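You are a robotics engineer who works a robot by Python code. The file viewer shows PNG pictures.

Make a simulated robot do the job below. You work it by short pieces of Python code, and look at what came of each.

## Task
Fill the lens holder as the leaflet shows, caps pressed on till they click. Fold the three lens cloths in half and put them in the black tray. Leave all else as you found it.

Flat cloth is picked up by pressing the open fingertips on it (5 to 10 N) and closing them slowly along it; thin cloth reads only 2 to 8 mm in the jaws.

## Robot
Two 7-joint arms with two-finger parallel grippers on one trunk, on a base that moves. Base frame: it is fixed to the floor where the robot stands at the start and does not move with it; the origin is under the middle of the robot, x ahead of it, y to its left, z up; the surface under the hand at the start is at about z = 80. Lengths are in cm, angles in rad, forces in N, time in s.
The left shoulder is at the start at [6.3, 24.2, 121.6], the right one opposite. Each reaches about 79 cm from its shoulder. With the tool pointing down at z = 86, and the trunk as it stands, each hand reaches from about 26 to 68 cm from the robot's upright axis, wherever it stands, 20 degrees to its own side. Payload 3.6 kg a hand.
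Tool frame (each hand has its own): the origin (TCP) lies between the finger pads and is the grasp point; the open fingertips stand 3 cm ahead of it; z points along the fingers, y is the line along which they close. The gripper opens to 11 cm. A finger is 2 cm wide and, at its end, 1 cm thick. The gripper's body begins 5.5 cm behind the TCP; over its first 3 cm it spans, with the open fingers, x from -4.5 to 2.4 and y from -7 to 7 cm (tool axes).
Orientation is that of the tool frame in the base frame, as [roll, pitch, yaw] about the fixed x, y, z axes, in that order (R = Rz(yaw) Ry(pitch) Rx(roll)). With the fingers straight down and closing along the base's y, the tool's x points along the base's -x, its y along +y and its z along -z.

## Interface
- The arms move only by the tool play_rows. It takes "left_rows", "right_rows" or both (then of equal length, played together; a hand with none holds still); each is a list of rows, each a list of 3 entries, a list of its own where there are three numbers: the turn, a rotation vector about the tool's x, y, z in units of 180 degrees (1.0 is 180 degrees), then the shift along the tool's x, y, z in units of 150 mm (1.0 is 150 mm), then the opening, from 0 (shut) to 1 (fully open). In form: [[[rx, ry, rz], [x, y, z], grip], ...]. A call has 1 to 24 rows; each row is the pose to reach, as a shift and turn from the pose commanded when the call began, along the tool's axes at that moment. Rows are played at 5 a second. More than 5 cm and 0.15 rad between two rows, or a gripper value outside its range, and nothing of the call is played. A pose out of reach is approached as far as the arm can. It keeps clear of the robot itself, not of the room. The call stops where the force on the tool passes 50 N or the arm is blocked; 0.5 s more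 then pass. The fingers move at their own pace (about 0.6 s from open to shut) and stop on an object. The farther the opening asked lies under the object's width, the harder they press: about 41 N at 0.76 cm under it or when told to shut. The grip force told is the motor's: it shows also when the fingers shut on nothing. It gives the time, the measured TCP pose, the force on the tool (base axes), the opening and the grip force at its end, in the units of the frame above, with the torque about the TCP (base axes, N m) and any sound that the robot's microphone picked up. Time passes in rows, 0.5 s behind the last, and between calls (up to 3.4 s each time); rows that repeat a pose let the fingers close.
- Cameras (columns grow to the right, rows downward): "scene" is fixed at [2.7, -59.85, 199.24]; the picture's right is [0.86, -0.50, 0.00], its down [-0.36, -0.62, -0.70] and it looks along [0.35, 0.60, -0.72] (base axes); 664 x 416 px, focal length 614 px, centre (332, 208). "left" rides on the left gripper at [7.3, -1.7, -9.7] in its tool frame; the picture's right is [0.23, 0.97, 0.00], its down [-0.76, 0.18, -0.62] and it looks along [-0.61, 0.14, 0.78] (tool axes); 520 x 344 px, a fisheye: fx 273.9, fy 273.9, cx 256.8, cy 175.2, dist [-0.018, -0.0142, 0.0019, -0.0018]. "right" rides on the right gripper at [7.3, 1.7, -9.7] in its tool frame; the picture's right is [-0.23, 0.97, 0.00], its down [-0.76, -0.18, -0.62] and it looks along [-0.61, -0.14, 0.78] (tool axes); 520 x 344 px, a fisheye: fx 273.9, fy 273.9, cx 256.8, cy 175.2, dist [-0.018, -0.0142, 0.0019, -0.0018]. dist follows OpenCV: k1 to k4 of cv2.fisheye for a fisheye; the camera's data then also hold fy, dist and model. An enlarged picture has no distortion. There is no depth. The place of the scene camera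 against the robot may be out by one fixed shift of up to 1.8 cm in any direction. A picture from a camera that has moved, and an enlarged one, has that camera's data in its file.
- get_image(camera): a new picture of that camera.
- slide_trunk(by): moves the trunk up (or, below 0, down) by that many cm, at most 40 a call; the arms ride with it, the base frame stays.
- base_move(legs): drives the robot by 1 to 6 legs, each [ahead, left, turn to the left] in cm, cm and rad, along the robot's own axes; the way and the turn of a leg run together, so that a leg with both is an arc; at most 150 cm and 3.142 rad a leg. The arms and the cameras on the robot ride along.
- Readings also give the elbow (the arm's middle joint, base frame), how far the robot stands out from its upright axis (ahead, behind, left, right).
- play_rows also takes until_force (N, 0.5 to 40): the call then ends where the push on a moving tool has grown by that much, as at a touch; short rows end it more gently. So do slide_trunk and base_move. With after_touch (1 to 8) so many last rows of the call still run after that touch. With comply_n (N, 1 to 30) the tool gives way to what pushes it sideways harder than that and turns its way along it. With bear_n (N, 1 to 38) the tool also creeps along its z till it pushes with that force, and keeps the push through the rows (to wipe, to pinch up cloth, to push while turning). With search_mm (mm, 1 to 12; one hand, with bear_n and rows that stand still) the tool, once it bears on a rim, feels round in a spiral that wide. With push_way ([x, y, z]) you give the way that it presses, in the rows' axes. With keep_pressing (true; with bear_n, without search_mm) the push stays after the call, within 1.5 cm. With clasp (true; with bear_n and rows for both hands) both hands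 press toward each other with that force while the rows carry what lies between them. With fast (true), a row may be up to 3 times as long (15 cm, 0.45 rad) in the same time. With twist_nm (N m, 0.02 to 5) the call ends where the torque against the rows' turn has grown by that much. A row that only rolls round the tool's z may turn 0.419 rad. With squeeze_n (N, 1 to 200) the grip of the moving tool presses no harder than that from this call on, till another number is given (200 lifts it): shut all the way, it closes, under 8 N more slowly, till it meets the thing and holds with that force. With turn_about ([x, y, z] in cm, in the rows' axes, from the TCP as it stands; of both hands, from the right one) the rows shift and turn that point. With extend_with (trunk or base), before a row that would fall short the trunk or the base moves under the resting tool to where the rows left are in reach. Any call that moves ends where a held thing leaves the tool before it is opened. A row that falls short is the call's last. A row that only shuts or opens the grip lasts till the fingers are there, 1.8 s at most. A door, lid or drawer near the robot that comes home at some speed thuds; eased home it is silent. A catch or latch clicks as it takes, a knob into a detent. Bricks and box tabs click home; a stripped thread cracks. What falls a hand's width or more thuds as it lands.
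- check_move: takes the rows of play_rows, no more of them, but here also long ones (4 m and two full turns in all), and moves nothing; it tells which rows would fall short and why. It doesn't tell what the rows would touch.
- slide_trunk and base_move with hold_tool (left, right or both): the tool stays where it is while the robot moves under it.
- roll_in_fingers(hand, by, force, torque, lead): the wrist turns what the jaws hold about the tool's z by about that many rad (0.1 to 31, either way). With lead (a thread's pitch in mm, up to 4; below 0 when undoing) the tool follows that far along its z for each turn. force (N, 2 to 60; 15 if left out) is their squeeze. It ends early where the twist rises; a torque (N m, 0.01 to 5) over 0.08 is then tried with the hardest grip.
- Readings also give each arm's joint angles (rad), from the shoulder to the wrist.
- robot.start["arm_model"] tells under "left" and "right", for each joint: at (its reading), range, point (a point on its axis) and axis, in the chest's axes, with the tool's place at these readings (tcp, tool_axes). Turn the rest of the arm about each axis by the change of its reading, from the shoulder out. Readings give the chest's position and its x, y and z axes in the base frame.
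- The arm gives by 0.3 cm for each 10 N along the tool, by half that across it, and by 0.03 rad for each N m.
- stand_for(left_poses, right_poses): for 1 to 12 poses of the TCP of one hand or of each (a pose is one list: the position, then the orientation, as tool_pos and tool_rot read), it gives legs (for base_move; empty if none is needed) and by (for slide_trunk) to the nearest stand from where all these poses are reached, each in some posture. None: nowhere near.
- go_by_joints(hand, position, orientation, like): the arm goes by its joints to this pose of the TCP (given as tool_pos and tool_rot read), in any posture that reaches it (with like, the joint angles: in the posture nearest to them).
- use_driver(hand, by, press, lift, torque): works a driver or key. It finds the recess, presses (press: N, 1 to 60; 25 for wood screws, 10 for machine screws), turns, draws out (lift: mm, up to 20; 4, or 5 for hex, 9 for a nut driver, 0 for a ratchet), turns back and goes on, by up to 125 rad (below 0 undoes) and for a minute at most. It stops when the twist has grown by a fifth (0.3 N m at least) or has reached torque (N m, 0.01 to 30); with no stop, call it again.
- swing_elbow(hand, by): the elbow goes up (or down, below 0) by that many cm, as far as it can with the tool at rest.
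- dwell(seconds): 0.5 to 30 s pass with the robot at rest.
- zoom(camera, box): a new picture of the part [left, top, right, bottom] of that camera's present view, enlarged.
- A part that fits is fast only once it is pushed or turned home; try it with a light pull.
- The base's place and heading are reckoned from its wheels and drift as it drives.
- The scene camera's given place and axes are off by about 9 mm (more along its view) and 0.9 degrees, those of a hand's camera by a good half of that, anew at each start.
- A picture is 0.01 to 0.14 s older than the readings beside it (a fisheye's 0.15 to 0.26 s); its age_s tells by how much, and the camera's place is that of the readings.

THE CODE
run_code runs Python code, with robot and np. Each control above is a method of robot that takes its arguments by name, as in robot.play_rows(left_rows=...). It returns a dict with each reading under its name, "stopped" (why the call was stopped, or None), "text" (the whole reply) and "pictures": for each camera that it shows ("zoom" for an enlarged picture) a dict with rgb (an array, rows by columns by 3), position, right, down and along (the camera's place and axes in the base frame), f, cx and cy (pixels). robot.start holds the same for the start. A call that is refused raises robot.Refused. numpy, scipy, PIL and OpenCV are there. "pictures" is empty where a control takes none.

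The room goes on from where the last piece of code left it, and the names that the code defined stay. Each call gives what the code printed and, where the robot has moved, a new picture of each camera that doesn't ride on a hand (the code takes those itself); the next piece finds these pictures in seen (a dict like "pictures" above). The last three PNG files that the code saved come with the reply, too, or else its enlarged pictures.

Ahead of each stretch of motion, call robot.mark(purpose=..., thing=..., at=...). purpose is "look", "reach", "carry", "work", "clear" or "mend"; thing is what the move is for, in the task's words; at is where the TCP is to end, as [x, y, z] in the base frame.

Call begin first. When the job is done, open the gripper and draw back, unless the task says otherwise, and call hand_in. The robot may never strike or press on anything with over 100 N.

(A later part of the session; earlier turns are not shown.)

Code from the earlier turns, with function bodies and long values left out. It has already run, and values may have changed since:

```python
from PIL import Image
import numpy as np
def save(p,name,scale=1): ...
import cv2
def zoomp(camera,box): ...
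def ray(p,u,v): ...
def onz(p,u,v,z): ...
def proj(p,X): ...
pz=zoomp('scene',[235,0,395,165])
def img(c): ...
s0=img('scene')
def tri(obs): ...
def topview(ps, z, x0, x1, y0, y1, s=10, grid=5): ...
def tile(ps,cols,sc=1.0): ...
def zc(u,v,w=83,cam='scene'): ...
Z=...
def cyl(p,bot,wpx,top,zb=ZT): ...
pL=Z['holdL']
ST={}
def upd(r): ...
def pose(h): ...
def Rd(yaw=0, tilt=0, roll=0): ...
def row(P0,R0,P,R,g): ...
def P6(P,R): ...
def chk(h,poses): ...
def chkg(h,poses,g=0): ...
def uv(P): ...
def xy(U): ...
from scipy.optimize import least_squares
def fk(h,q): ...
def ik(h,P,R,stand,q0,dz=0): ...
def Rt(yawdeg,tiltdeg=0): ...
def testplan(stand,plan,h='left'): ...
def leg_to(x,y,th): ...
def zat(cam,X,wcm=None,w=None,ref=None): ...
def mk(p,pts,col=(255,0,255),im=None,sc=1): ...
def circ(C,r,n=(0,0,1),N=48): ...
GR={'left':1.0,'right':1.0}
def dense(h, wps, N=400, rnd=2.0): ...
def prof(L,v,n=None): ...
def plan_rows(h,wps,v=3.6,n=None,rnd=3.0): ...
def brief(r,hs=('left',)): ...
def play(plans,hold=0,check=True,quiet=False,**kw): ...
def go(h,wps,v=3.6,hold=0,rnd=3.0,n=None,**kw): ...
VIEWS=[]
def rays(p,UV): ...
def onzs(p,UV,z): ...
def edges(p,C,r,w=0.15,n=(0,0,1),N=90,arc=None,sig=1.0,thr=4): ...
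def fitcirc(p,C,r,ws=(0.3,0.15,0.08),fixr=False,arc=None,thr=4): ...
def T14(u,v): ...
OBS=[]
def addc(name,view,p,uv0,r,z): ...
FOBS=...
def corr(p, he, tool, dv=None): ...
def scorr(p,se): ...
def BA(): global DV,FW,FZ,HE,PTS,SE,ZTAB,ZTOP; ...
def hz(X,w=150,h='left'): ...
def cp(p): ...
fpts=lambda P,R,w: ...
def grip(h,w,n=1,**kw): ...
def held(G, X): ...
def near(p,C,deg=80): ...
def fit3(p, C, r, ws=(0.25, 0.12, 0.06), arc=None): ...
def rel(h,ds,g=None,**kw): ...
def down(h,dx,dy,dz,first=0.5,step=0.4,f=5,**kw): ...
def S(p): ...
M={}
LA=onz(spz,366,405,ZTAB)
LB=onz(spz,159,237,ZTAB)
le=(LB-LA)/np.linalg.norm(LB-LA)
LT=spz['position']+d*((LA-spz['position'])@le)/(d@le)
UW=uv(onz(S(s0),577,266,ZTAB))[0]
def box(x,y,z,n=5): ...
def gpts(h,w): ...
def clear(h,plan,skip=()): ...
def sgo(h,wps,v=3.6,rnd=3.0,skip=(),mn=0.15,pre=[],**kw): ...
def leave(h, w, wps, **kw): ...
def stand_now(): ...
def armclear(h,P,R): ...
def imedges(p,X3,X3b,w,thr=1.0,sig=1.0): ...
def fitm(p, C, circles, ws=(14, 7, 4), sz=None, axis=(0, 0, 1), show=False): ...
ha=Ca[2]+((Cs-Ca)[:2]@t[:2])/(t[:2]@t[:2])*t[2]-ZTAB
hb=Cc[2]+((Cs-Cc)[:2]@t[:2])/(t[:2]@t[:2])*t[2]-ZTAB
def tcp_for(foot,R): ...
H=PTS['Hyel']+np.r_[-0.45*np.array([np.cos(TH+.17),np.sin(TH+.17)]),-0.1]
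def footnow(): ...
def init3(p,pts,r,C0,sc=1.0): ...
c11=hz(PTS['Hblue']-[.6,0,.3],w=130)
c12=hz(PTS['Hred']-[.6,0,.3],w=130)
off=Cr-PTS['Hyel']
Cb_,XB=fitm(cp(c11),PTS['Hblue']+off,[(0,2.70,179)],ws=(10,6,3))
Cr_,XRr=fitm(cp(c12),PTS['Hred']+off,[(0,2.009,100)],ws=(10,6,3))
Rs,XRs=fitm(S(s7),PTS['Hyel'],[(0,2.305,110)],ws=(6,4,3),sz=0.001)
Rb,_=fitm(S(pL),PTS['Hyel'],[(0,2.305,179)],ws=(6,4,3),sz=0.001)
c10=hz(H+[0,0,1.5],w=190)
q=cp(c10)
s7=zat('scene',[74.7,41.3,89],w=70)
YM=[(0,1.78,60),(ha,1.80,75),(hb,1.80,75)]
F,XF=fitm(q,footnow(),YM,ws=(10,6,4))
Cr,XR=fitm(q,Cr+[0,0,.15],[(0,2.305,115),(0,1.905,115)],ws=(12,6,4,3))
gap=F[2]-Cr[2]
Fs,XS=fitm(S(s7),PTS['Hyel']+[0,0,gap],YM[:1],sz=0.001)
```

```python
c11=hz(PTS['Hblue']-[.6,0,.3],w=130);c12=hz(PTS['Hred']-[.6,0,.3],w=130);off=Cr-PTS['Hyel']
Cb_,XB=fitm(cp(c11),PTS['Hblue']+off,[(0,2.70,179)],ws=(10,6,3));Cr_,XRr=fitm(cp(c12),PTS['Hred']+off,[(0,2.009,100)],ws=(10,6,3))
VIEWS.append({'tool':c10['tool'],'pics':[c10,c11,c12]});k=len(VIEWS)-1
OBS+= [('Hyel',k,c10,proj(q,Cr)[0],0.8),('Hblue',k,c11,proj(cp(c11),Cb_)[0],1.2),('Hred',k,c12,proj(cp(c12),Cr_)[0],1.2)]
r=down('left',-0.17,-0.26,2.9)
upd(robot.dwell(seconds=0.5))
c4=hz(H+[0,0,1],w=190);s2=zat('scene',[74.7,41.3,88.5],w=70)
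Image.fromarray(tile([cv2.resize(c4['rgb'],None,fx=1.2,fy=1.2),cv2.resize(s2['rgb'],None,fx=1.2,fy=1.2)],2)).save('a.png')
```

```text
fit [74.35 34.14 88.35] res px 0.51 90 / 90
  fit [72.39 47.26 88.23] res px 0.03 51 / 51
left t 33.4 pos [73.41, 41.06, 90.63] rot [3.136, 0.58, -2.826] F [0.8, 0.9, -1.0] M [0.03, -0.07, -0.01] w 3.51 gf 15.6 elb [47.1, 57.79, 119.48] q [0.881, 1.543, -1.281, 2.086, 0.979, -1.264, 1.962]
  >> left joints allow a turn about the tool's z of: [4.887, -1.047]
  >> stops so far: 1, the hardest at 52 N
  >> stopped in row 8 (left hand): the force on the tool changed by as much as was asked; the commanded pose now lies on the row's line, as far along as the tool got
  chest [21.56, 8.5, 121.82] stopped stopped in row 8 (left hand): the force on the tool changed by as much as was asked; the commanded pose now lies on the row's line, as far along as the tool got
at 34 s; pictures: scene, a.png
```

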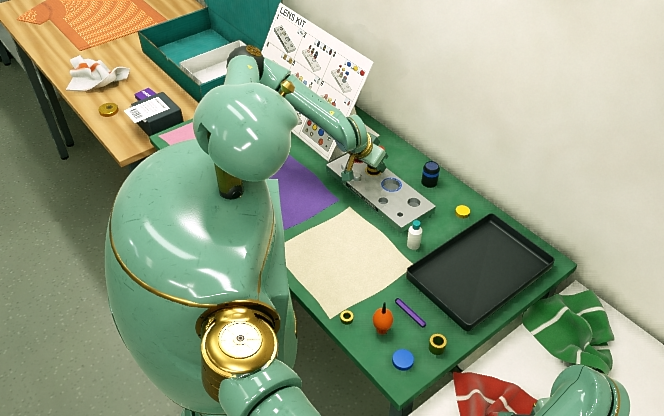

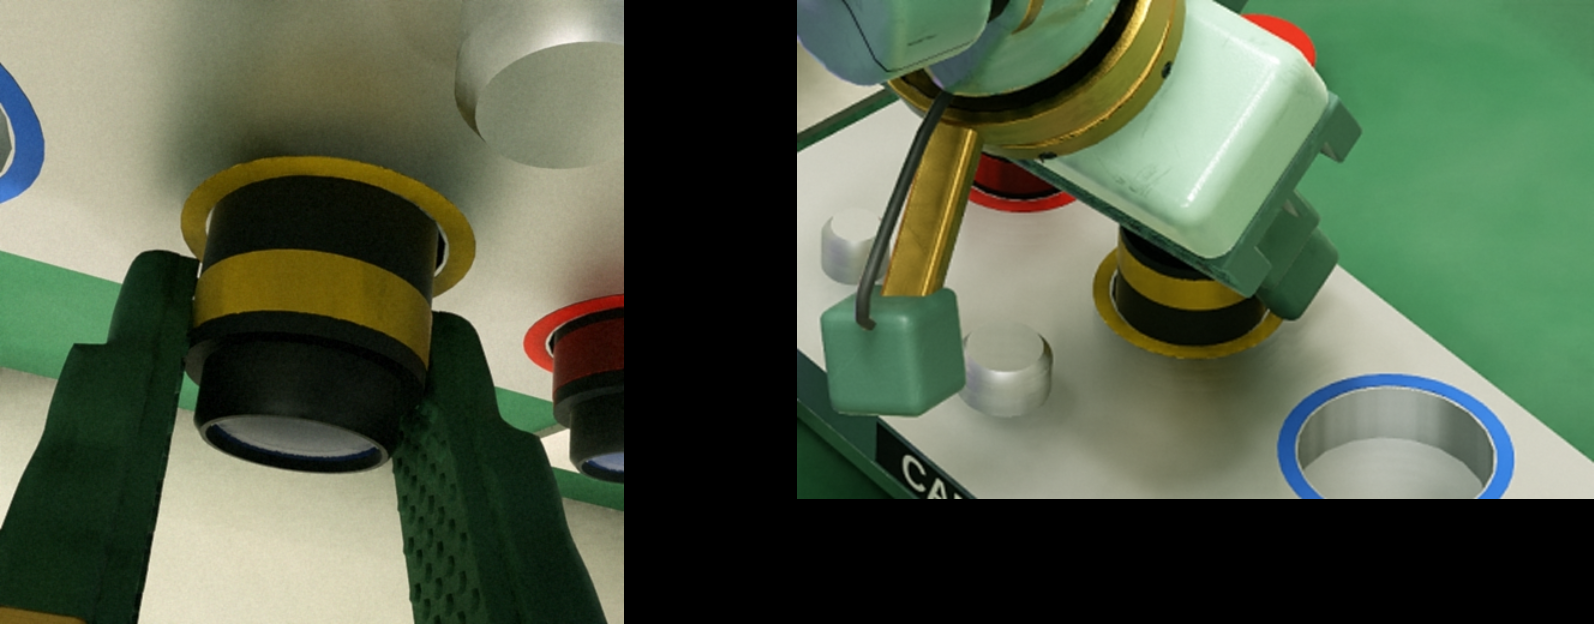

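```python
import inspect
HE_old,SE_old,PTS_old,ZT_old,FZ_old=HE.copy(),SE.copy(),dict(PTS),ZTAB,FZ
def BA(hs=1.2):
    global HE,SE,PTS,DV,FW,FZ,ZTOP,ZTAB
    names=sorted({o[0] for o in OBS});nv=len(VIEWS)
    x0=list(HE)+list(SE)+[FW,FZ,ZTOP,ZTAB]+[0]*(6*nv)
    for n in names: x0+=list(PTS[n])
    def f(x):
        he,se=x[:6],x[6:12];dv=x[16:16+6*nv].reshape(-1,6);X=dict(zip(names,x[16+6*nv:].reshape(-1,3)));r=[]
        for n,vw,p,q,sg in OBS:
            c=scorr(p,se) if vw=='s' else corr(p,he,VIEWS[vw]['tool'],dv[vw])
            r+=list((proj(c,X[n])[0]-q)/sg)
        for vw,p,q,sx,y in FOBS:
            P,R=VIEWS[vw]['tool'];r+=list((proj(corr(p,he,(P,R)),P+R.apply([sx*x[12],y,x[13]]))[0]-q)/4)
        for n in names:
            if n[0] in 'Hc': r.append((X[n][2]-x[14])/0.01)
            if n[0]=='t': r.append((X[n][2]-x[15]-0.1)/0.05)
        r+=list(he[:3]/hs)+list(he[3:]/.007)+list(se[:3]/1.2)+list(se[3:]/.012)+list((dv[:,:3]/.15).ravel())+list((dv[:,3:]/.005).ravel())+[(x[14]-x[15]-2.3)/0.15]
        return np.array(r)
    s=least_squares(f,x0,loss='soft_l1',x_scale='jac');x=s.x
    HE,SE=x[:6],x[6:12];FW,FZ,ZTOP,ZTAB=x[12:16];DV=x[16:16+6*nv].reshape(-1,6);PTS=dict(zip(names,x[16+6*nv:].reshape(-1,3)))
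    print('HE',HE.round(4),'\nSE',SE.round(4),'\nFW,FZ,ZTOP,ZTAB',x[12:16].round(2),'\nDV',DV.round(3));print({k:v.round(2).tolist() for k,v in PTS.items()})
    print('res',np.abs(s.fun[:2*len(OBS)]).reshape(-1,2).max(1).round(1))
BA()
```

```text
HE [-0.0915 -0.1383  1.0954  0.0076 -0.0042 -0.0062] 
SE [-0.2462 -0.0548 -1.5428  0.0045 -0.0054  0.005 ] 
FW,FZ,ZTOP,ZTAB [ 0.94  2.79 87.2  84.78] 
DV [[ 0.003  0.028  0.006 -0.001 -0.001 -0.001]
 [-0.082  0.007  0.003 -0.     0.001  0.002]
 [ 0.036 -0.156  0.045 -0.    -0.    -0.003]
 [ 0.039  0.086 -0.038  0.003  0.    -0.   ]]
{'Hblower': [69.9, 30.42, 87.2], 'Hblue': [75.12, 34.42, 87.2], 'Hbottle': [76.39, 26.07, 87.2], 'Hpen': [70.84, 24.23, 87.2], 'Hred': [73.09, 47.65, 87.2], 'Hyel': [74.04, 41.5, 87.2], 'cBL': [75.94, 51.57, 87.2], 'cBR': [80.4, 22.16, 87.2], 'cFL': [64.13, 49.81, 87.2], 'redtop': [59.69, 65.9, 88.7], 'tpink': [57.26, 66.11, 84.88], 'tpur': [58.18, 62.69, 84.87]}
res [0.2 0.3 0.1 0.2 0.1 0.3 0.2 0.4 0.1 0.3 0.5 0.5 0.1 0.5 0.5 0.4 0.3 0.2
 0.7 0.3 0.2 0.3 0.2 0.5 0.1 0.4 0.8 1.6 3.  0.2 0.2 0.2 0.3 0.2]
at 34 s; pictures: none, as the robot has not moved
```

```python
def rebuild():
    global LA,LB,le,LT,UW
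    for n,p,bot,w,top in [('bluelens',Z['bluelens'],(322,322),138,(348,143)),('redcap',Z['backs'],(84,175),85,(86,121)),('bottle',Z['bottle'],(157,383),106,(185,169)),('yelcap',Z['bottle'],(549,132),115,(555,67)),('smalltube',Z['blower'],(130,287),101,(131.5,214.5)),('blower',Z['blower'],(409,364),87,(434,109)),('bluecap',Z['bluecap'],(190,375),170,(197,268)),('bigtube',Z['bluecap'],(463,248),130,(478,134))]:
        C,d,hh,e=cyl(S(p),bot,w,top,ZTAB);M[n]=dict(c=C+e/2,r=d/2,z0=ZTAB,z1=ZTAB+hh);print(n,(C+e/2).round(2),d,hh,uv(C).round(1))
    M['blower']['r']=2.2
    M['redlens']=dict(c=PTS['Hred'][:2],r=1.5,z0=ZTOP,z1=ZTOP-1.57+3.8)
    M['yellens']=dict(c=PTS['Hyel'][:2],r=1.8,z0=ZTOP,z1=ZTOP-1.57+4.8)
    for n,q_,rr in(('peg1',(189,190),.83),('peg2',(293,275),1.13)): M[n]=dict(c=onz(S(pL),*q_,ZTOP)[:2],r=rr,z0=ZTOP,z1=ZTOP+1.4)
    spz=S(pz);LA=onz(spz,366,405,ZTAB);LB=onz(spz,159,237,ZTAB);le=(LB-LA)/np.linalg.norm(LB-LA)
    d=ray(spz,480,155);LT=spz['position']+d*((LA-spz['position'])@le)/(d@le)
    UW=uv(onz(S(s0),577,266,ZTAB))[0]
rebuild()
def rest(): upd(robot.dwell(seconds=0.5))
B=M['bluelens']['c'];P,R=pose('left')
robot.mark(purpose='reach',thing='blue lens',at=[B[0],B[1],90.4])
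r=leave('left',4.8,[(P+[-0.8,-0.3,4.2],R),(np.r_[B+[-4,2],96.2],Rt(3,12),6.2),(np.r_[B,95.3],Rt(0,0),6.6)],v=2.8)
rest()
c5=hz([*B,87.5],w=170);q=cp(c5);s8=zat('scene',[86.5,31.5,88],w=70)
Fs,XS=fitm(S(s8),[*B,ZTAB],[(0,2.25,70)],sz=0.001)
F,XF=fitm(q,[*B,ZTAB],[(0,2.25,70)],sz=0.01)
Image.fromarray(tile([mk(q,XF,sc=1.3),mk(S(s8),XS,sc=1.3)],2)).save('a.png')
```

```text
bluelens [86.08 32.07] 4.61 5.96 [89.9 19.2]
redcap [81.1  49.36] 3.0 1.22 [87.4 37. ]
bottle [69.37 15.84] 3.21 7.77 [71.   5.5]
yelcap [86.54 18.38] 3.66 1.1 [88.4  5.5]
smalltube [44.06  5.3 ] 2.75 1.43 [44.4 -1.2]
blower [49.28 -0.76] 2.34 9.94 [48.7 -7.9]
bluecap [48.86 -9.41] 4.36 1.54 [ 47.  -16.5]
bigtube [ 56.94 -10.36] 3.4 2.75 [ 54.9 -18.6]
clear {'yellens': (0.38, 'fing', 2), 'holder': (0.93, 'fing', 0), 'redlens': (1.46, 'fing', 0), 'bluelens': (2.01, 'fing', 22), 'wall': (2.46, 'body', 23)}
left t 37.2 pos [86.07, 32.06, 95.26] rot [-3.141, -0.003, -2.997] F [0.0, 0.4, 0.1] M [-0.06, 0.0, 0.0] w 6.52 gf 0.1 elb [59.7, 43.92, 114.41] q [1.281, 0.908, -1.084, 1.103, 1.916, -1.95, 1.297]
  >> left joints allow a turn about the tool's z of: [4.363, -1.745]
  >> stops so far: 1, the hardest at 52 N
  chest [21.54, 8.5, 121.83] stopped None
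  fit [86.14 32.24 84.78] res px 0.04 36 / 36
  fit [86.41 32.09 84.78] res px 0.07 36 / 36
at 38 s; pictures: scene, a.png
```

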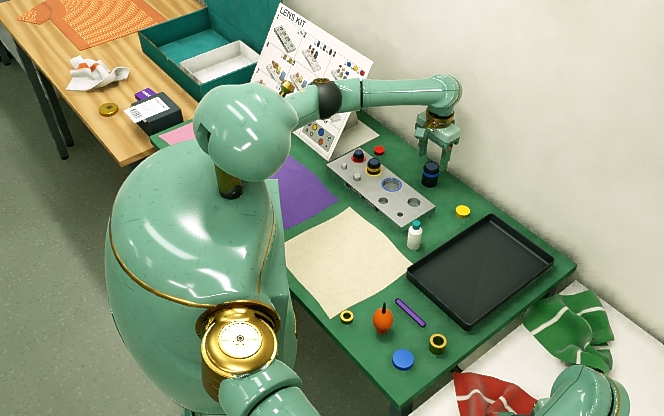

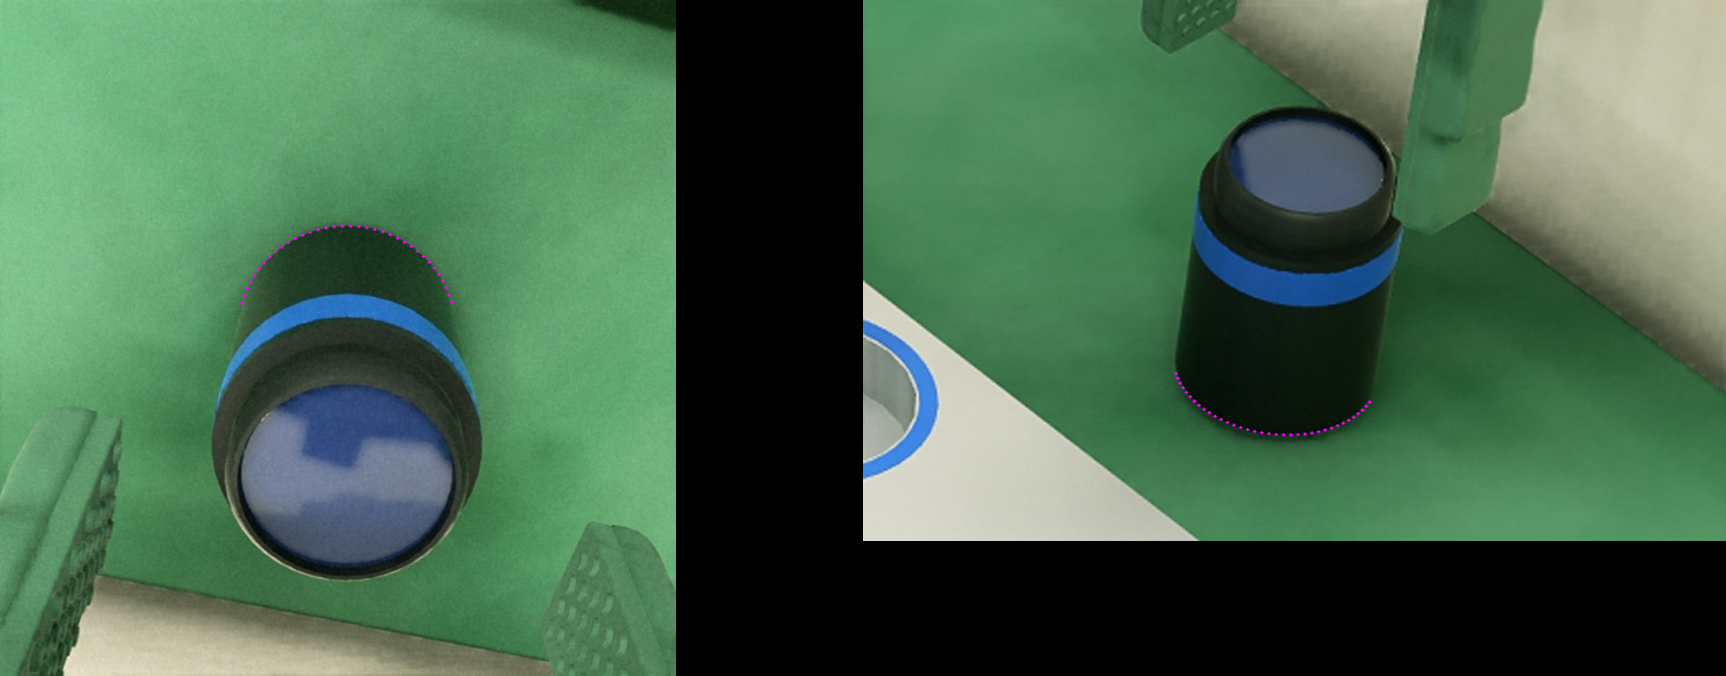

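```python
def height(p,base,h0,r_,ws=(7,4),deg=70):
    Ca,_=fitm(p,[base[0],base[1],base[2]+h0],[(0,r_,deg)],ws=ws,sz=0.001);t=p['position']-Ca
    return Ca[2]+((base-Ca)[:2]@t[:2])/(t[:2]@t[:2])*t[2]-base[2]
h1=height(S(s8),Fs,3.8,2.27);h2=height(S(s8),Fs,4.75,2.27);print(h1,h2)
BM=[(0,2.23,65),(h1,2.26,70),(h2,2.26,70)]
F,XF=fitm(q,F,BM,ws=(8,5,3));B=F[:2]
r=sgo('left',[([*B,93],Rt(0),6.4),([*B,90.4],Rt(0),6.2)],v=1.2,until_force=8,skip=('bluelens',))
assert not r['stopped']
r=grip('left',0,squeeze_n=18);assert 4<r['left_grip_width']<4.8
c9=hz([*B,88],w=200);G1=pose('left');C9,X9=fitm(cp(c9),F,BM,ws=(12,7,4));FT=G1[1].inv().apply(C9-G1[0]);print(FT)
H=PTS['Hblue'];Rh=G1[1];Pt=tcp_for(H+[0,0,1.0],Rh);P,R=pose('left')
robot.mark(purpose='carry',thing='blue lens',at=(Pt-[0,0,2.6]).round(1).tolist())
del M['bluelens']
r=sgo('left',[(P+[-0.3,0,4.8],R),(Pt+[0,0,1.5],Rh),(Pt,Rh)],v=2.6,rnd=2.5);rest()
c10=hz(H+[0,0,1.5],w=200);q=cp(c10);s7=zat('scene',[75.7,34.2,89],w=70)
F,XF=fitm(q,footnow(),BM,ws=(10,6,4))
Cr,XR=fitm(q,H,[(0,2.70,100),(0,2.30,100)],ws=(12,7,4))
Fs,XS=fitm(S(s7),H+[0,0,F[2]-Cr[2]],BM[:1],sz=0.001);print('hand delta',(Cr-F).round(2),'scene delta',(H-Fs).round(2))
Image.fromarray(tile([mk(q,np.vstack([XF,XR]),sc=1.3),mk(S(s7),XS,sc=1.3)],2)).save('a.png')
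```

```text
fit [86.13 32.24 88.58] res px 0.18 36 / 36
  fit [86.13 32.25 89.53] res px 0.46 36 / 36
3.791957943086544 4.7442947645973135
  fit [86.39 32.1  84.81] res px 0.49 101 / 105
clear {'wall': (2.16, 'body', 6), 'table': (2.83, 'fing', 6)}
left t 40.1 pos [86.39, 32.17, 90.37] rot [-3.14, -0.005, -2.997] F [-0.1, 0.2, -0.3] M [-0.03, -0.01, 0.0] w 6.21 gf 0.1 elb [59.61, 42.69, 112.4] q [1.204, 0.859, -1.073, 1.009, 1.82, -1.817, 1.185]
  >> left joints allow a turn about the tool's z of: [4.189, -1.745]
  >> stops so far: 1, the hardest at 52 N
  chest [21.57, 8.49, 121.82] stopped None
left t 41.9 pos [86.35, 32.14, 90.41] rot [3.14, 0.002, -2.997] F [-0.6, -0.2, 1.1] M [0.08, 0.03, 0.01] w 4.35 gf 16.8 elb [59.61, 42.8, 112.4] q [1.203, 0.86, -1.075, 1.018, 1.815, -1.813, 1.19]
  >> left joints allow a turn about the tool's z of: [4.189, -1.745]
  >> stops so far: 1, the hardest at 52 N
  chest [21.54, 8.48, 121.83] stopped None
  fit [86.34 32.17 84.92] res px 0.4 100 / 105
[0.02011891 0.01850192 5.49055617]
clear {'wall': (2.22, 'body', 0)}
left t 44.1 pos [75.12, 34.39, 93.68] rot [-3.14, -0.004, -2.997] F [0.1, 0.0, -1.6] M [0.01, 0.02, 0.0] w 4.35 gf 16.5 elb [53.09, 52.98, 115.81] q [1.073, 1.264, -1.091, 1.712, 1.941, -1.789, 1.503]
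  >> left joints allow a turn about the tool's z of: [4.538, -1.396]
  >> stops so far: 1, the hardest at 52 N
  chest [21.57, 8.49, 121.82] stopped None
  fit [75.04 34.39 88.35] res px 0.49 99 / 105
  fit [75.11 34.32 87.36] res px 0.37 98 / 102
  fit [75.07 34.57 88.19] res px 0.06 33 / 33
hand delta [ 0.07 -0.06 -0.99] scene delta [ 0.05 -0.15 -0.99]
at 45 s; pictures: scene, a.png
```

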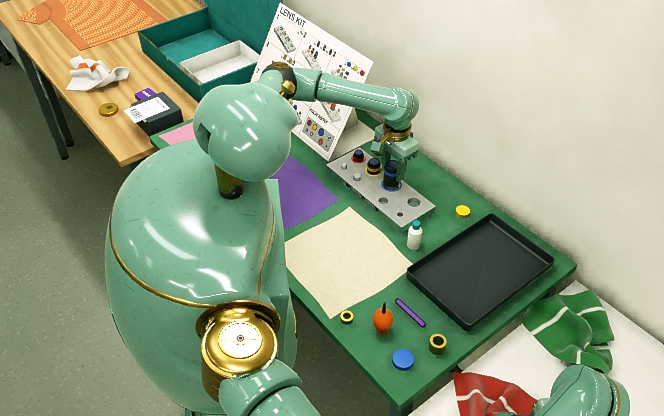

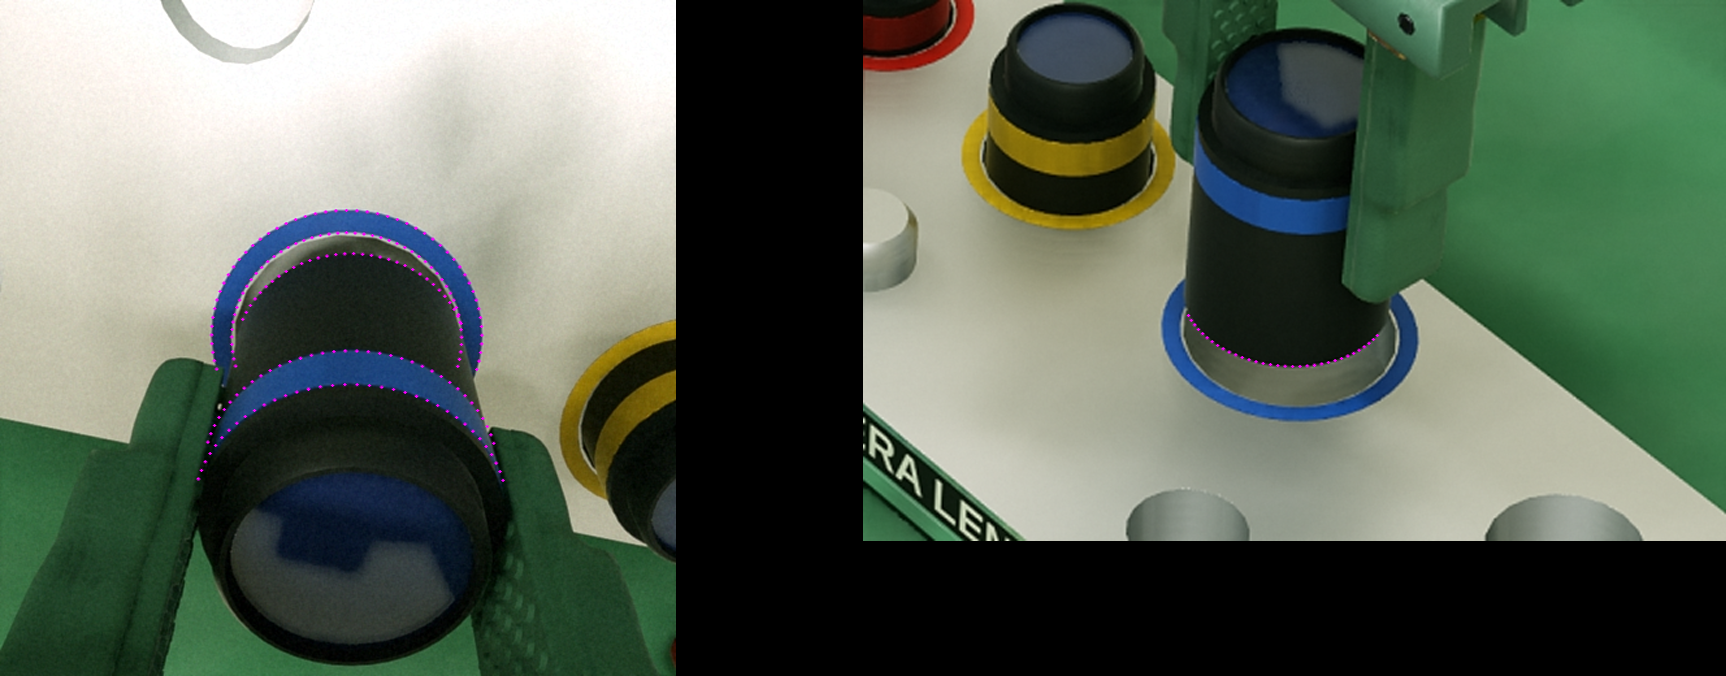

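```python
z0=ST['left_tool_pos'][2]
r=down('left',0.06,-0.09,2.9);dz=z0-r['left_tool_pos'][2];print('sank',dz)
assert 2.35<dz<2.8
M['bluelens']=dict(c=PTS['Hblue'][:2],r=2.27,z0=ZTOP,z1=ZTOP-1.57+6.0)
C=M['redcap']['c'];P,R=pose('left')
Rg=Rt(85,8);Pg=np.array([*C,ZTAB+0.85])-Rg.apply([0,0,FZ-0.5]);print(Pg)
armclear('left',Pg,Rg);armclear('left',Pg+[0,0,4],Rg)
robot.mark(purpose='reach',thing='red cap',at=Pg.round(1).tolist())
wps=[(P+[0,0,5.2],R),(xy([85.5,29,96.5]),Rt(55,5),5.0),(Pg+[0,-0.3,6.0],Rg,4.6),(Pg+[0,0,2.6],Rg,4.4)]
GR['left']=5.6/11;clear('left',plan_rows('left',wps+[(Pg,Rg,4.4)],1.0),skip=('redcap',));GR['left']=0
```

```text
left t 46.9 pos [75.27, 34.31, 91.12] rot [-3.138, -0.002, -2.997] F [-0.1, 0.0, -1.0] M [-0.02, 0.01, 0.01] w 4.35 gf 16.5 elb [53.21, 52.59, 114.8] q [1.026, 1.237, -1.098, 1.676, 1.878, -1.716, 1.461]
  >> left joints allow a turn about the tool's z of: [4.538, -1.571]
  >> stops so far: 1, the hardest at 52 N
  >> stopped in row 8 (left hand): the force on the tool changed by as much as was asked; the commanded pose now lies on the row's line, as far along as the tool got
  chest [21.56, 8.49, 121.82] stopped stopped in row 8 (left hand): the force on the tool changed by as much as was asked; the commanded pose now lies on the row's line, as far along as the tool got
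sank 2.519999999999996
[81.11872573 49.04154153 87.89776315]
forearm axis to leaflet 8.6 elbow [ 61.  44. 114.] wrist [ 87.2  34.1 106.7] [ 1.04  1.21 -1.15  1.17  1.8  -1.63  2.46]
forearm axis to leaflet 9.2 elbow [ 61.  45. 116.] wrist [ 87.2  34.1 110.7] [ 1.11  1.26 -1.14  1.23  1.86 -1.75  2.52]
clear {'table': (0.22, 'fing', 57), 'bluelens': (0.4, 'fing', 3), 'holder': (1.12, 'fing', 57), 'yellens': (1.7, 'fing', 0), 'leaflet': (2.53, 'body', 52), 'redlens': (2.9, 'fing', 55)}
at 47 s; pictures: scene
```

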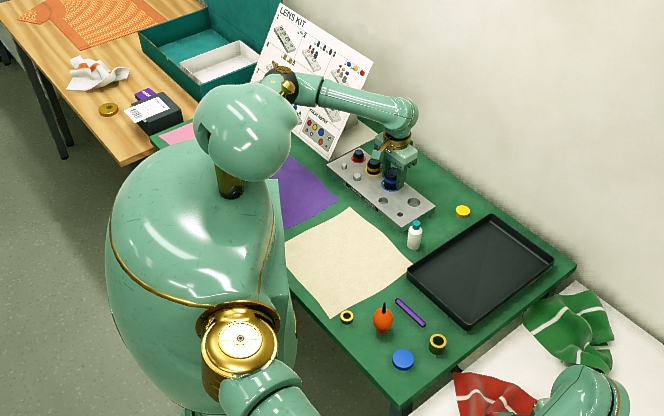

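```python
r=leave('left',5.7,wps,v=3.0);rest()
c5=hz([*C,85.5],w=170);q=cp(c5)
Ct,XT=fitm(q,[*C,ZTAB+1.25],[(0,1.47,179)],ws=(14,8,4),sz=0.01)
Cb,XB=fitm(q,[*C,ZTAB],[(0,1.48,70)],ws=(14,8,4),sz=0.01)
P,R=pose('left')
Image.fromarray(mk(q,fpts(P,R,ST['left_grip_width']),(0,255,255),mk(q,np.vstack([XT,XB]),sc=1.6),1.6)).save('a.png')
```

```text
clear {'bluelens': (0.45, 'fing', 3), 'holder': (1.22, 'fing', 54), 'yellens': (1.65, 'fing', 0), 'redcap': (1.82, 'fing', 54), 'leaflet': (2.52, 'body', 52), 'table': (2.82, 'fing', 54)}
left t 51.9 pos [80.96, 49.06, 90.47] rot [-3.138, 0.141, -1.506] F [0.4, 0.2, 0.2] M [-0.03, 0.04, 0.02] w 4.35 gf 0.0 elb [53.41, 52.6, 115.5] q [1.086, 1.248, -1.141, 1.215, 1.836, -1.7, 2.501]
  >> left joints allow a turn about the tool's z of: [5.411, -0.524]
  >> stops so far: 1, the hardest at 52 N
  chest [21.58, 8.49, 121.82] stopped None
  fit [81.21 49.55 86.03] res px 0.11 88 / 90
  fit [81.2  49.61 84.78] res px 0.02 36 / 36
at 52 s; pictures: scene, a.png
```

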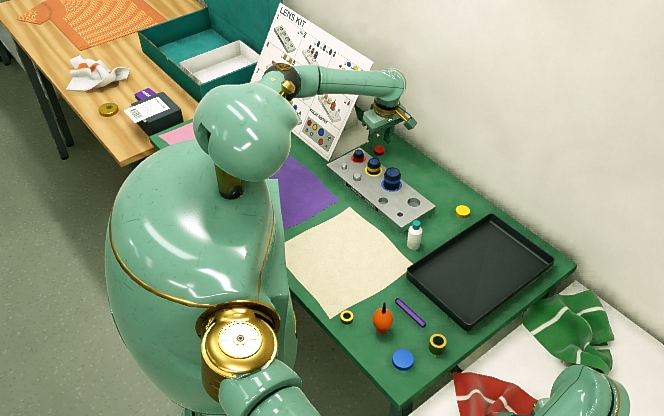

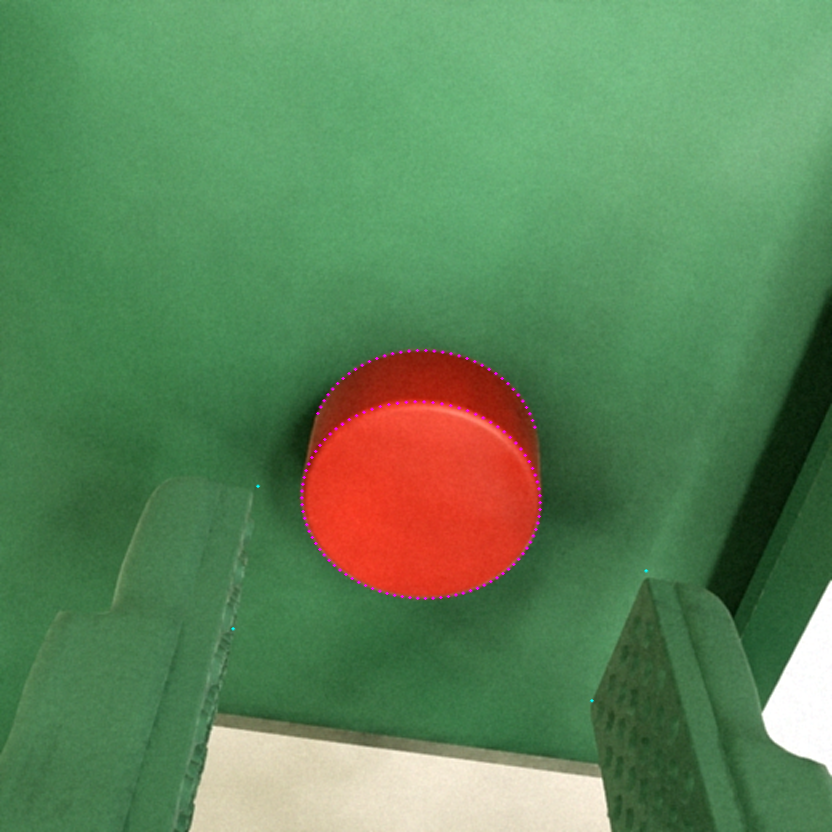

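```python
RC=[(0,1.48,70),(1.2,1.47,179)]
C3,_=fitm(q,Cb,RC,ws=(6,4))
Pg=np.array([81.2,49.58,ZTAB+0.9])-Rg.apply([0,0,FZ-0.5])
r=sgo('left',[(Pg+[0,0,1.6],Rg,4.3),(Pg,Rg,4.2)],v=0.8,rnd=0.6,until_force=6,skip=('redcap',),mn=0.1)
r=grip('left',0,squeeze_n=30);assert 2.6<r['left_grip_width']<3.2
c9=hz([81.2,49.58,85.5],w=170);G1=pose('left');C9,X9=fitm(cp(c9),C3,[(0,1.48,60),(1.2,1.47,50),(1.2,1.47,-50)],ws=(12,7,4));FT=G1[1].inv().apply(C9-G1[0]);print(FT)
H=PTS['Hred'].copy();H[2]=M['redlens']['z1'];Rh=G1[1];Pt=tcp_for(H+[0,0,1.2],Rh);P,R=pose('left')
robot.mark(purpose='carry',thing='red cap',at=(Pt-[0,0,2.2]).round(1).tolist())
del M['redcap']
r=sgo('left',[(P+[0,0,6.5],R),(Pt+[0,0,1.0],Rh),(Pt,Rh)],v=2.4,rnd=2.5);rest()
c10=hz(H+[0,0,.3],w=190);q=cp(c10);s7=zat('scene',[73.7,47.5,89.5],w=60)
RCh=[(0,1.48,60),(1.2,1.47,50),(1.2,1.47,-50)]
F,XF=fitm(q,footnow(),RCh,ws=(10,6,4))
Cr,XR=fitm(q,PTS['Hred'],[(0,2.009,90)],ws=(12,7,4))
Image.fromarray(tile([mk(cp(c9),X9,sc=1.3),mk(q,np.vstack([XF,XR]),sc=1.3),mk(S(s7),circ(H,1.1),sc=1.0)],2)).save('a.png')
```

```text
fit [81.19 49.6  84.76] res px 0.44 122 / 126
clear {'table': (0.27, 'fing', 4), 'holder': (1.13, 'fing', 0), 'leaflet': (2.51, 'body', 0)}
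left t 53.9 pos [81.22, 49.24, 87.97] rot [3.14, 0.145, -1.509] F [0.0, 0.2, 0.1] M [-0.01, 0.0, 0.0] w 4.35 gf 0.1 elb [53.9, 51.79, 114.4] q [1.052, 1.203, -1.147, 1.141, 1.799, -1.641, 2.45]
  >> left joints allow a turn about the tool's z of: [5.411, -0.524]
  >> stops so far: 1, the hardest at 52 N
  chest [21.57, 8.49, 121.82] stopped None
left t 55.1 pos [81.27, 49.24, 87.96] rot [3.138, 0.147, -1.509] F [-0.6, 0.2, 1.4] M [-0.01, 0.03, 0.0] w 2.91 gf 23.6 elb [53.98, 51.68, 114.28] q [1.052, 1.199, -1.147, 1.136, 1.799, -1.642, 2.447]
  >> left joints allow a turn about the tool's z of: [5.411, -0.524]
  >> stops so far: 1, the hardest at 52 N
  chest [21.54, 8.49, 121.83] stopped None
  fit [81.2  49.65 84.67] res px 0.44 81 / 83
[0.07769171 0.03039668 3.31603652]
clear {'table': (0.66, 'fing', 0), 'redlens': (1.58, 'fing', 17), 'leaflet': (2.27, 'body', 5)}
left t 57.4 pos [73.09, 47.36, 93.88] rot [3.136, 0.141, -1.512] F [0.2, 0.1, 0.1] M [-0.01, 0.02, 0.01] w 2.91 gf 24.3 elb [48.11, 57.2, 119.81] q [1.033, 1.511, -1.159, 1.689, 1.909, -1.703, 2.737]
  >> left joints allow a turn about the tool's z of: [5.76, -0.175]
  >> stops so far: 1, the hardest at 52 N
  chest [21.55, 8.49, 121.82] stopped None
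  fit [73.03 47.78 90.59] res px 0.08 81 / 83
  fit [73.02 47.77 87.3 ] res px 0.01 46 / 46
at 58 s; pictures: scene, a.png
```

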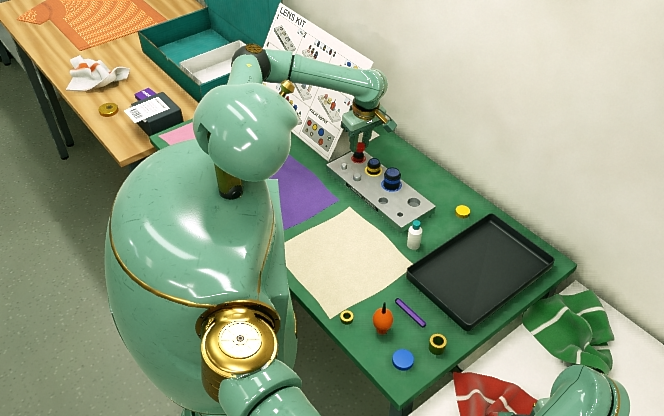

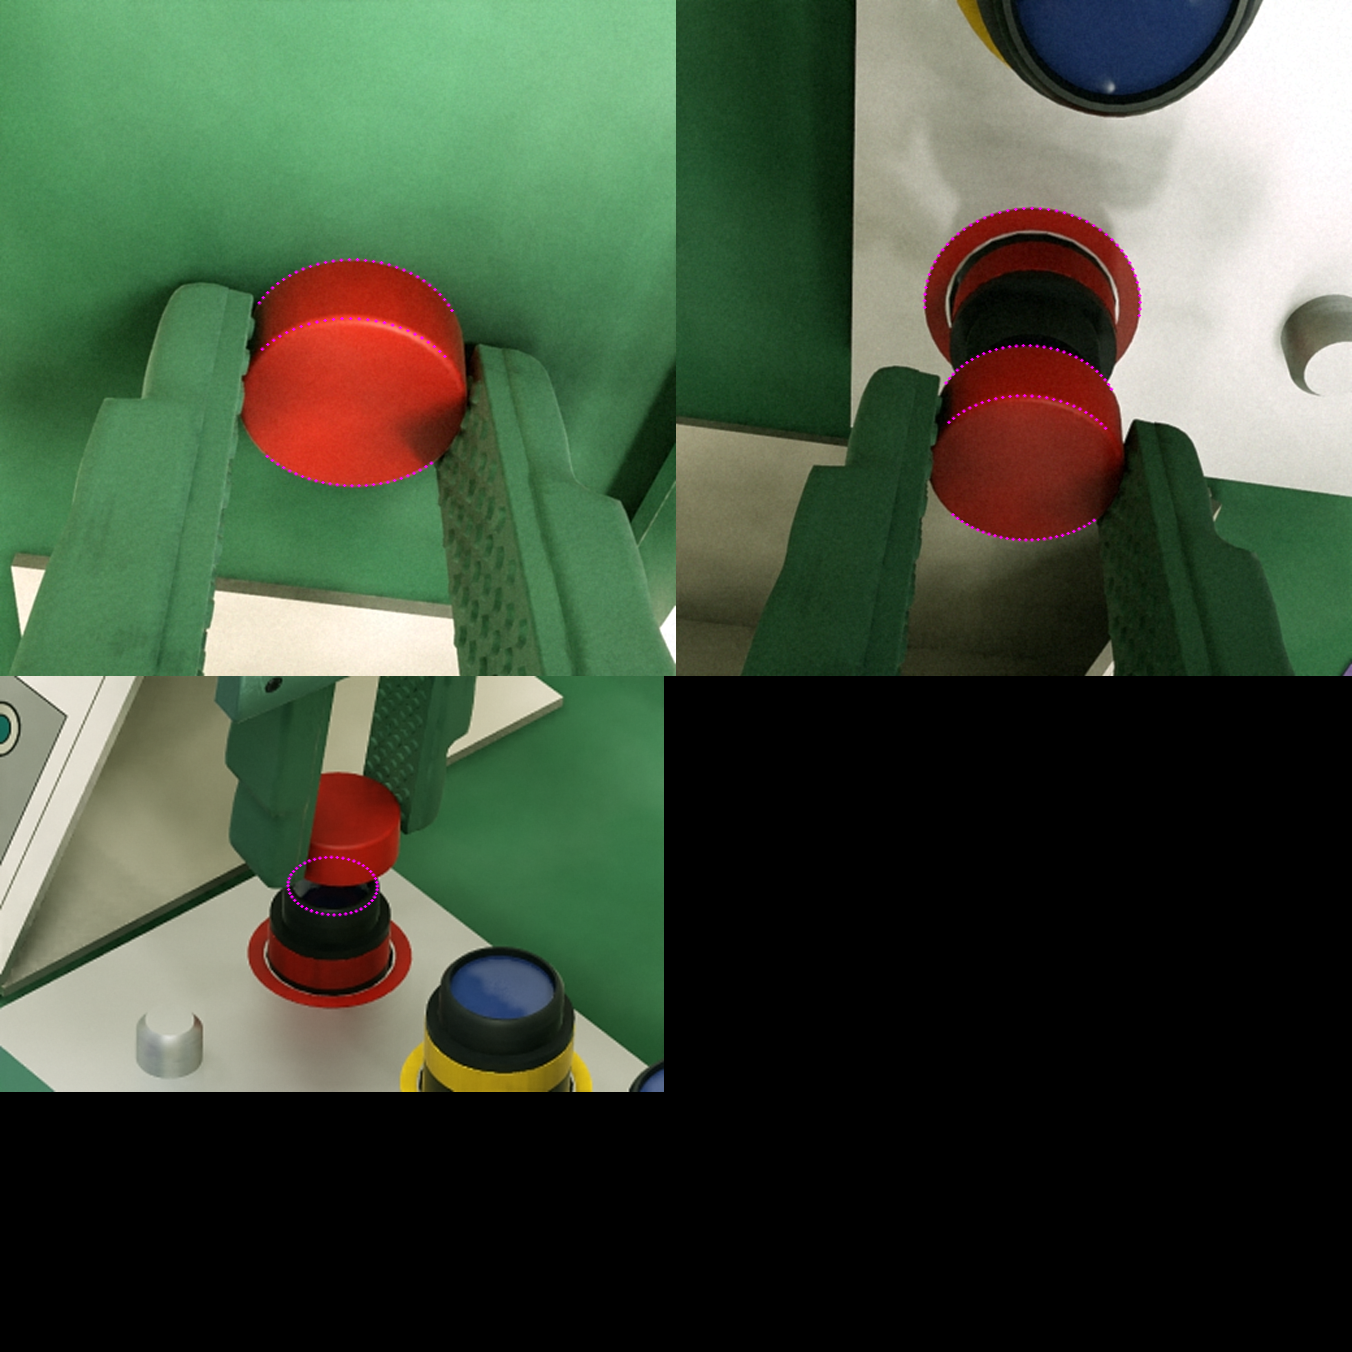

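```python
ss=S(s7)
Lh,XL=fitm(q,Cr+[0,0,-1.57],[(1.68,1.51,70),(2.58,1.51,70)],ws=(5,3),sz=0.005)
Ls,XLs=fitm(ss,PTS['Hred']+[0,0,-1.57],[(1.68,1.51,70),(2.58,1.51,70)],ws=(6,4),sz=0.001)
Fs,XS=fitm(ss,PTS['Hred']+[0.1,0,F[2]-Cr[2]],[(0,1.48,45),(1.2,1.47,-40)],ws=(10,6,4),sz=0.001)
print('hand',(Lh-F).round(2),'scene',(Ls-Fs).round(2))
Image.fromarray(tile([mk(q,np.vstack([XF,XL]),sc=1.5),mk(ss,np.vstack([XLs,XS]),sc=1.5)],2)).save('a.png')
```

```text
fit [73.05 47.68 85.73] res px 0.26 46 / 72
  fit [73.03 47.51 85.63] res px 0.45 41 / 72
  fit [73.24 47.77 90.49] res px 0.51 41 / 44
hand [ 0.03 -0.1  -4.86] scene [-0.21 -0.26 -4.86]
at 58 s; pictures: a.png
```

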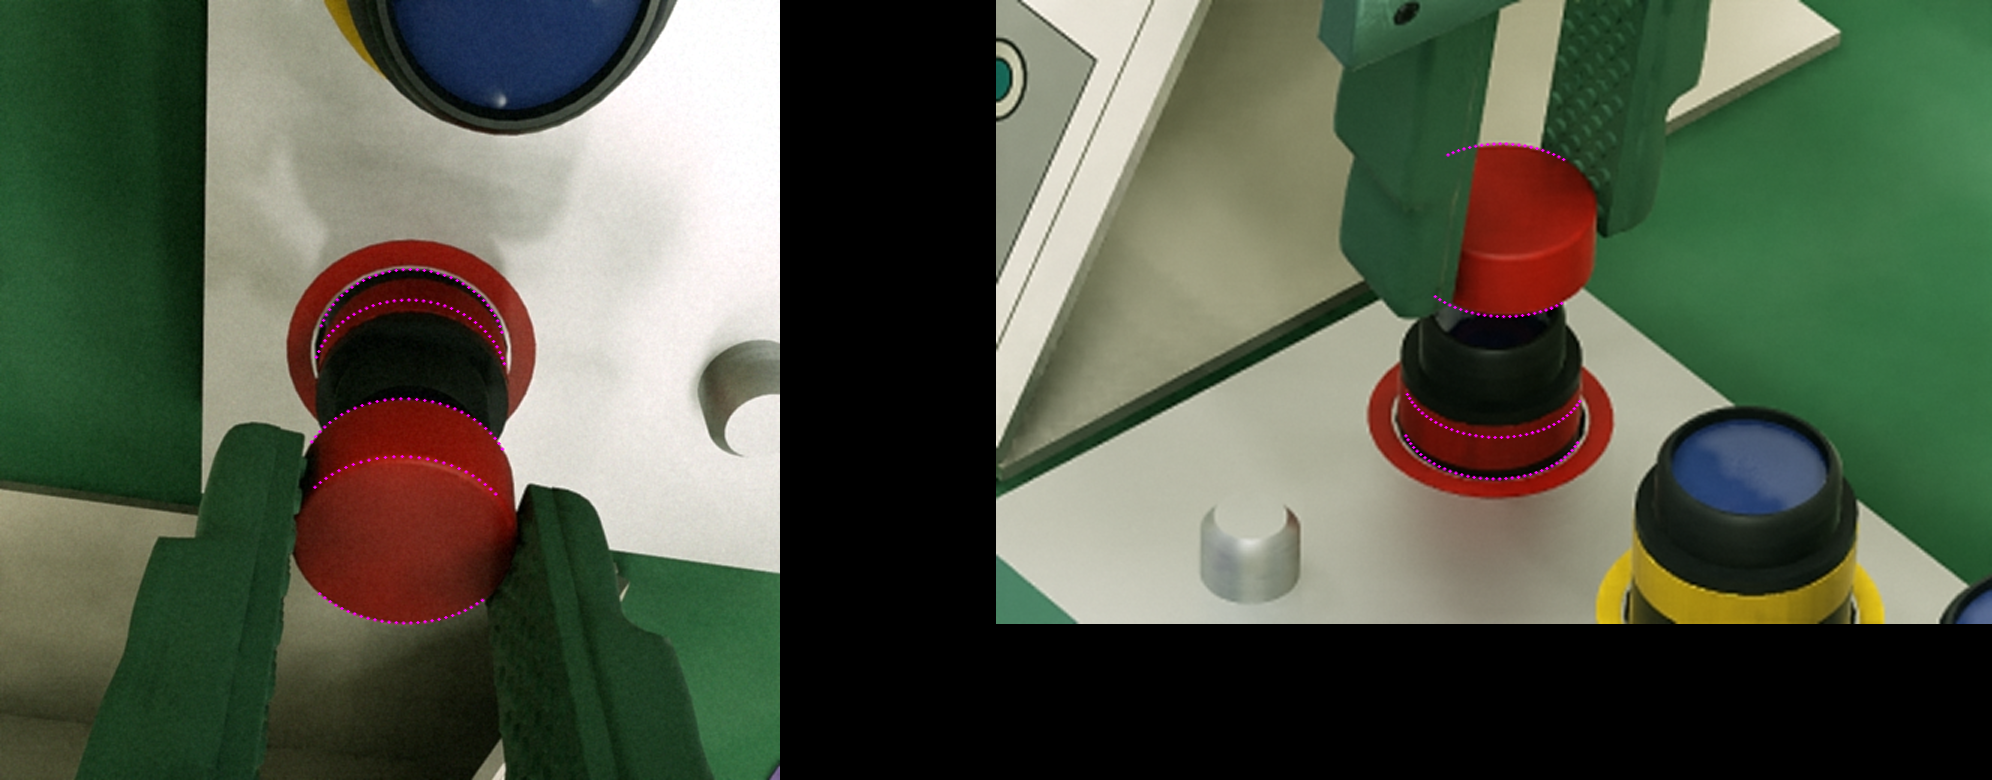

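```python
robot.mark(purpose='work',thing='red cap',at=[73.05,47.35,91.9])
z0=ST['left_tool_pos'][2]
r=down('left',-0.04,-0.02,2.3,first=0.7,step=0.2,f=5);print('sank',z0-r['left_tool_pos'][2]);rest()
c11=hz(H+[0,0,-.5],w=170);s9=zat('scene',[73.7,47.5,88.8],w=60)
Image.fromarray(tile([cv2.resize(c11['rgb'],None,fx=1.2,fy=1.2),cv2.resize(s9['rgb'],None,fx=1.3,fy=1.3)],2)).save('a.png')
```

```text
left t 60.8 pos [73.12, 47.35, 91.86] rot [3.136, 0.141, -1.512] F [-0.4, 0.2, 2.2] M [0.05, 0.04, 0.01] w 2.91 gf 24.3 elb [48.49, 56.9, 119.11] q [1.0, 1.489, -1.176, 1.665, 1.866, -1.639, 2.714]
  >> left joints allow a turn about the tool's z of: [5.585, -0.175]
  >> stops so far: 1, the hardest at 52 N
  >> stopped in row 10 (left hand): the force on the tool changed by as much as was asked; the commanded pose now lies on the row's line, as far along as the tool got
  chest [21.53, 8.48, 121.82] stopped stopped in row 10 (left hand): the force on the tool changed by as much as was asked; the commanded pose now lies on the row's line, as far along as the tool got
sank 2.019999999999996
at 61 s; pictures: scene, a.png
```

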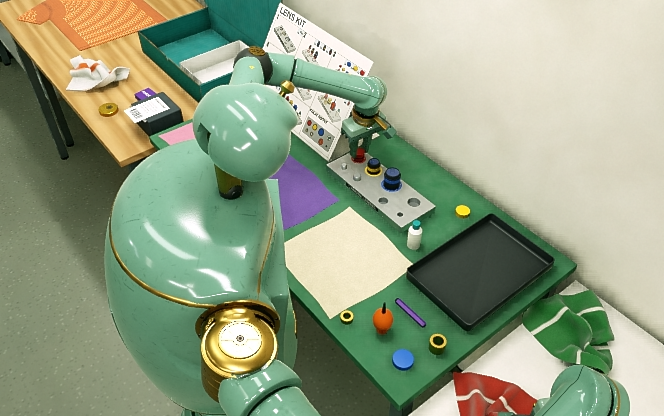

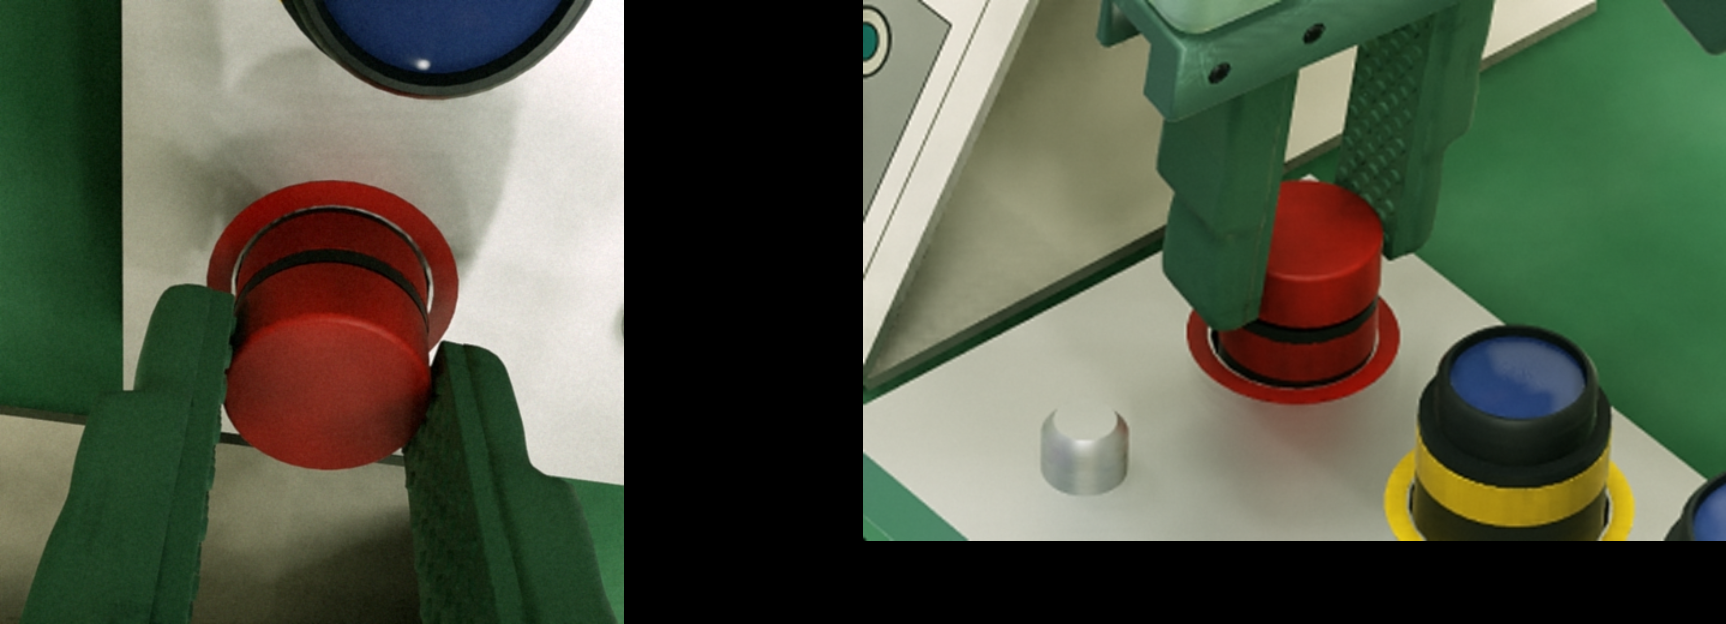

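```python
r=rel('left',[[0,0,-0.1*(i+1)] for i in range(14)],until_force=26);print(r['text'])
```

```text
left t 64.2 pos [73.09, 47.36, 91.49] rot [3.141, 0.143, -1.51] F [-2.4, 1.2, 23.2] M [0.06, 0.17, -0.01] w 2.91 gf 24.6 elb [48.59, 56.9, 118.99] q [0.991, 1.482, -1.178, 1.653, 1.852, -1.621, 2.705]
  >> left joints allow a turn about the tool's z of: [5.585, -0.175]
  >> heard: snap
  >> stops so far: 1, the hardest at 52 N
  chest [21.31, 8.37, 121.84] stopped None
time: 64.2
left_tool_pos: [73.09, 47.36, 91.49]
left_tool_rot: [3.141, 0.143, -1.51]
left_ft_force: [-2.4, 1.2, 23.2]
left_moment: [0.06, 0.17, -0.01]
left_grip_width: 2.91
left_gripper_force: 24.6
left_joint angles: [0.991, 1.482, -1.178, 1.653, 1.852, -1.621, 2.705]
left_elbow: [48.59, 56.9, 118.99]
right_tool_pos: [48.98, -44.6, 108.19]
right_tool_rot: [-3.14, 0.007, 2.757]
right_ft_force: [-0.1, -0.4, 0.1]
right_moment: [0.05, -0.02, -0.02]
right_grip_width: 11.0
right_gripper_force: 0.0
right_joint angles: [1.562, 1.052, -1.213, 1.592, 2.337, -2.285, 1.346]
right_elbow: [20.9, -45.19, 120.4]
left joints allow a turn about the tool's z of: [5.585, -0.175]
trunk travel left (down, up): [-33.2, 43.1]
robot x, y, heading: [17.66, 10.37, -0.388]
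stands out: [55.0, 31.0, 61.0, 57.0]
chest position: [21.31, 8.37, 121.84]
chest axes: [[0.9194, -0.3749, -0.1195], [0.3777, 0.9259, 0.0016], [0.11, -0.0466, 0.9928]]
heard: snap
stops so far: 1, the hardest at 52 N
at 64 s; pictures: scene
```

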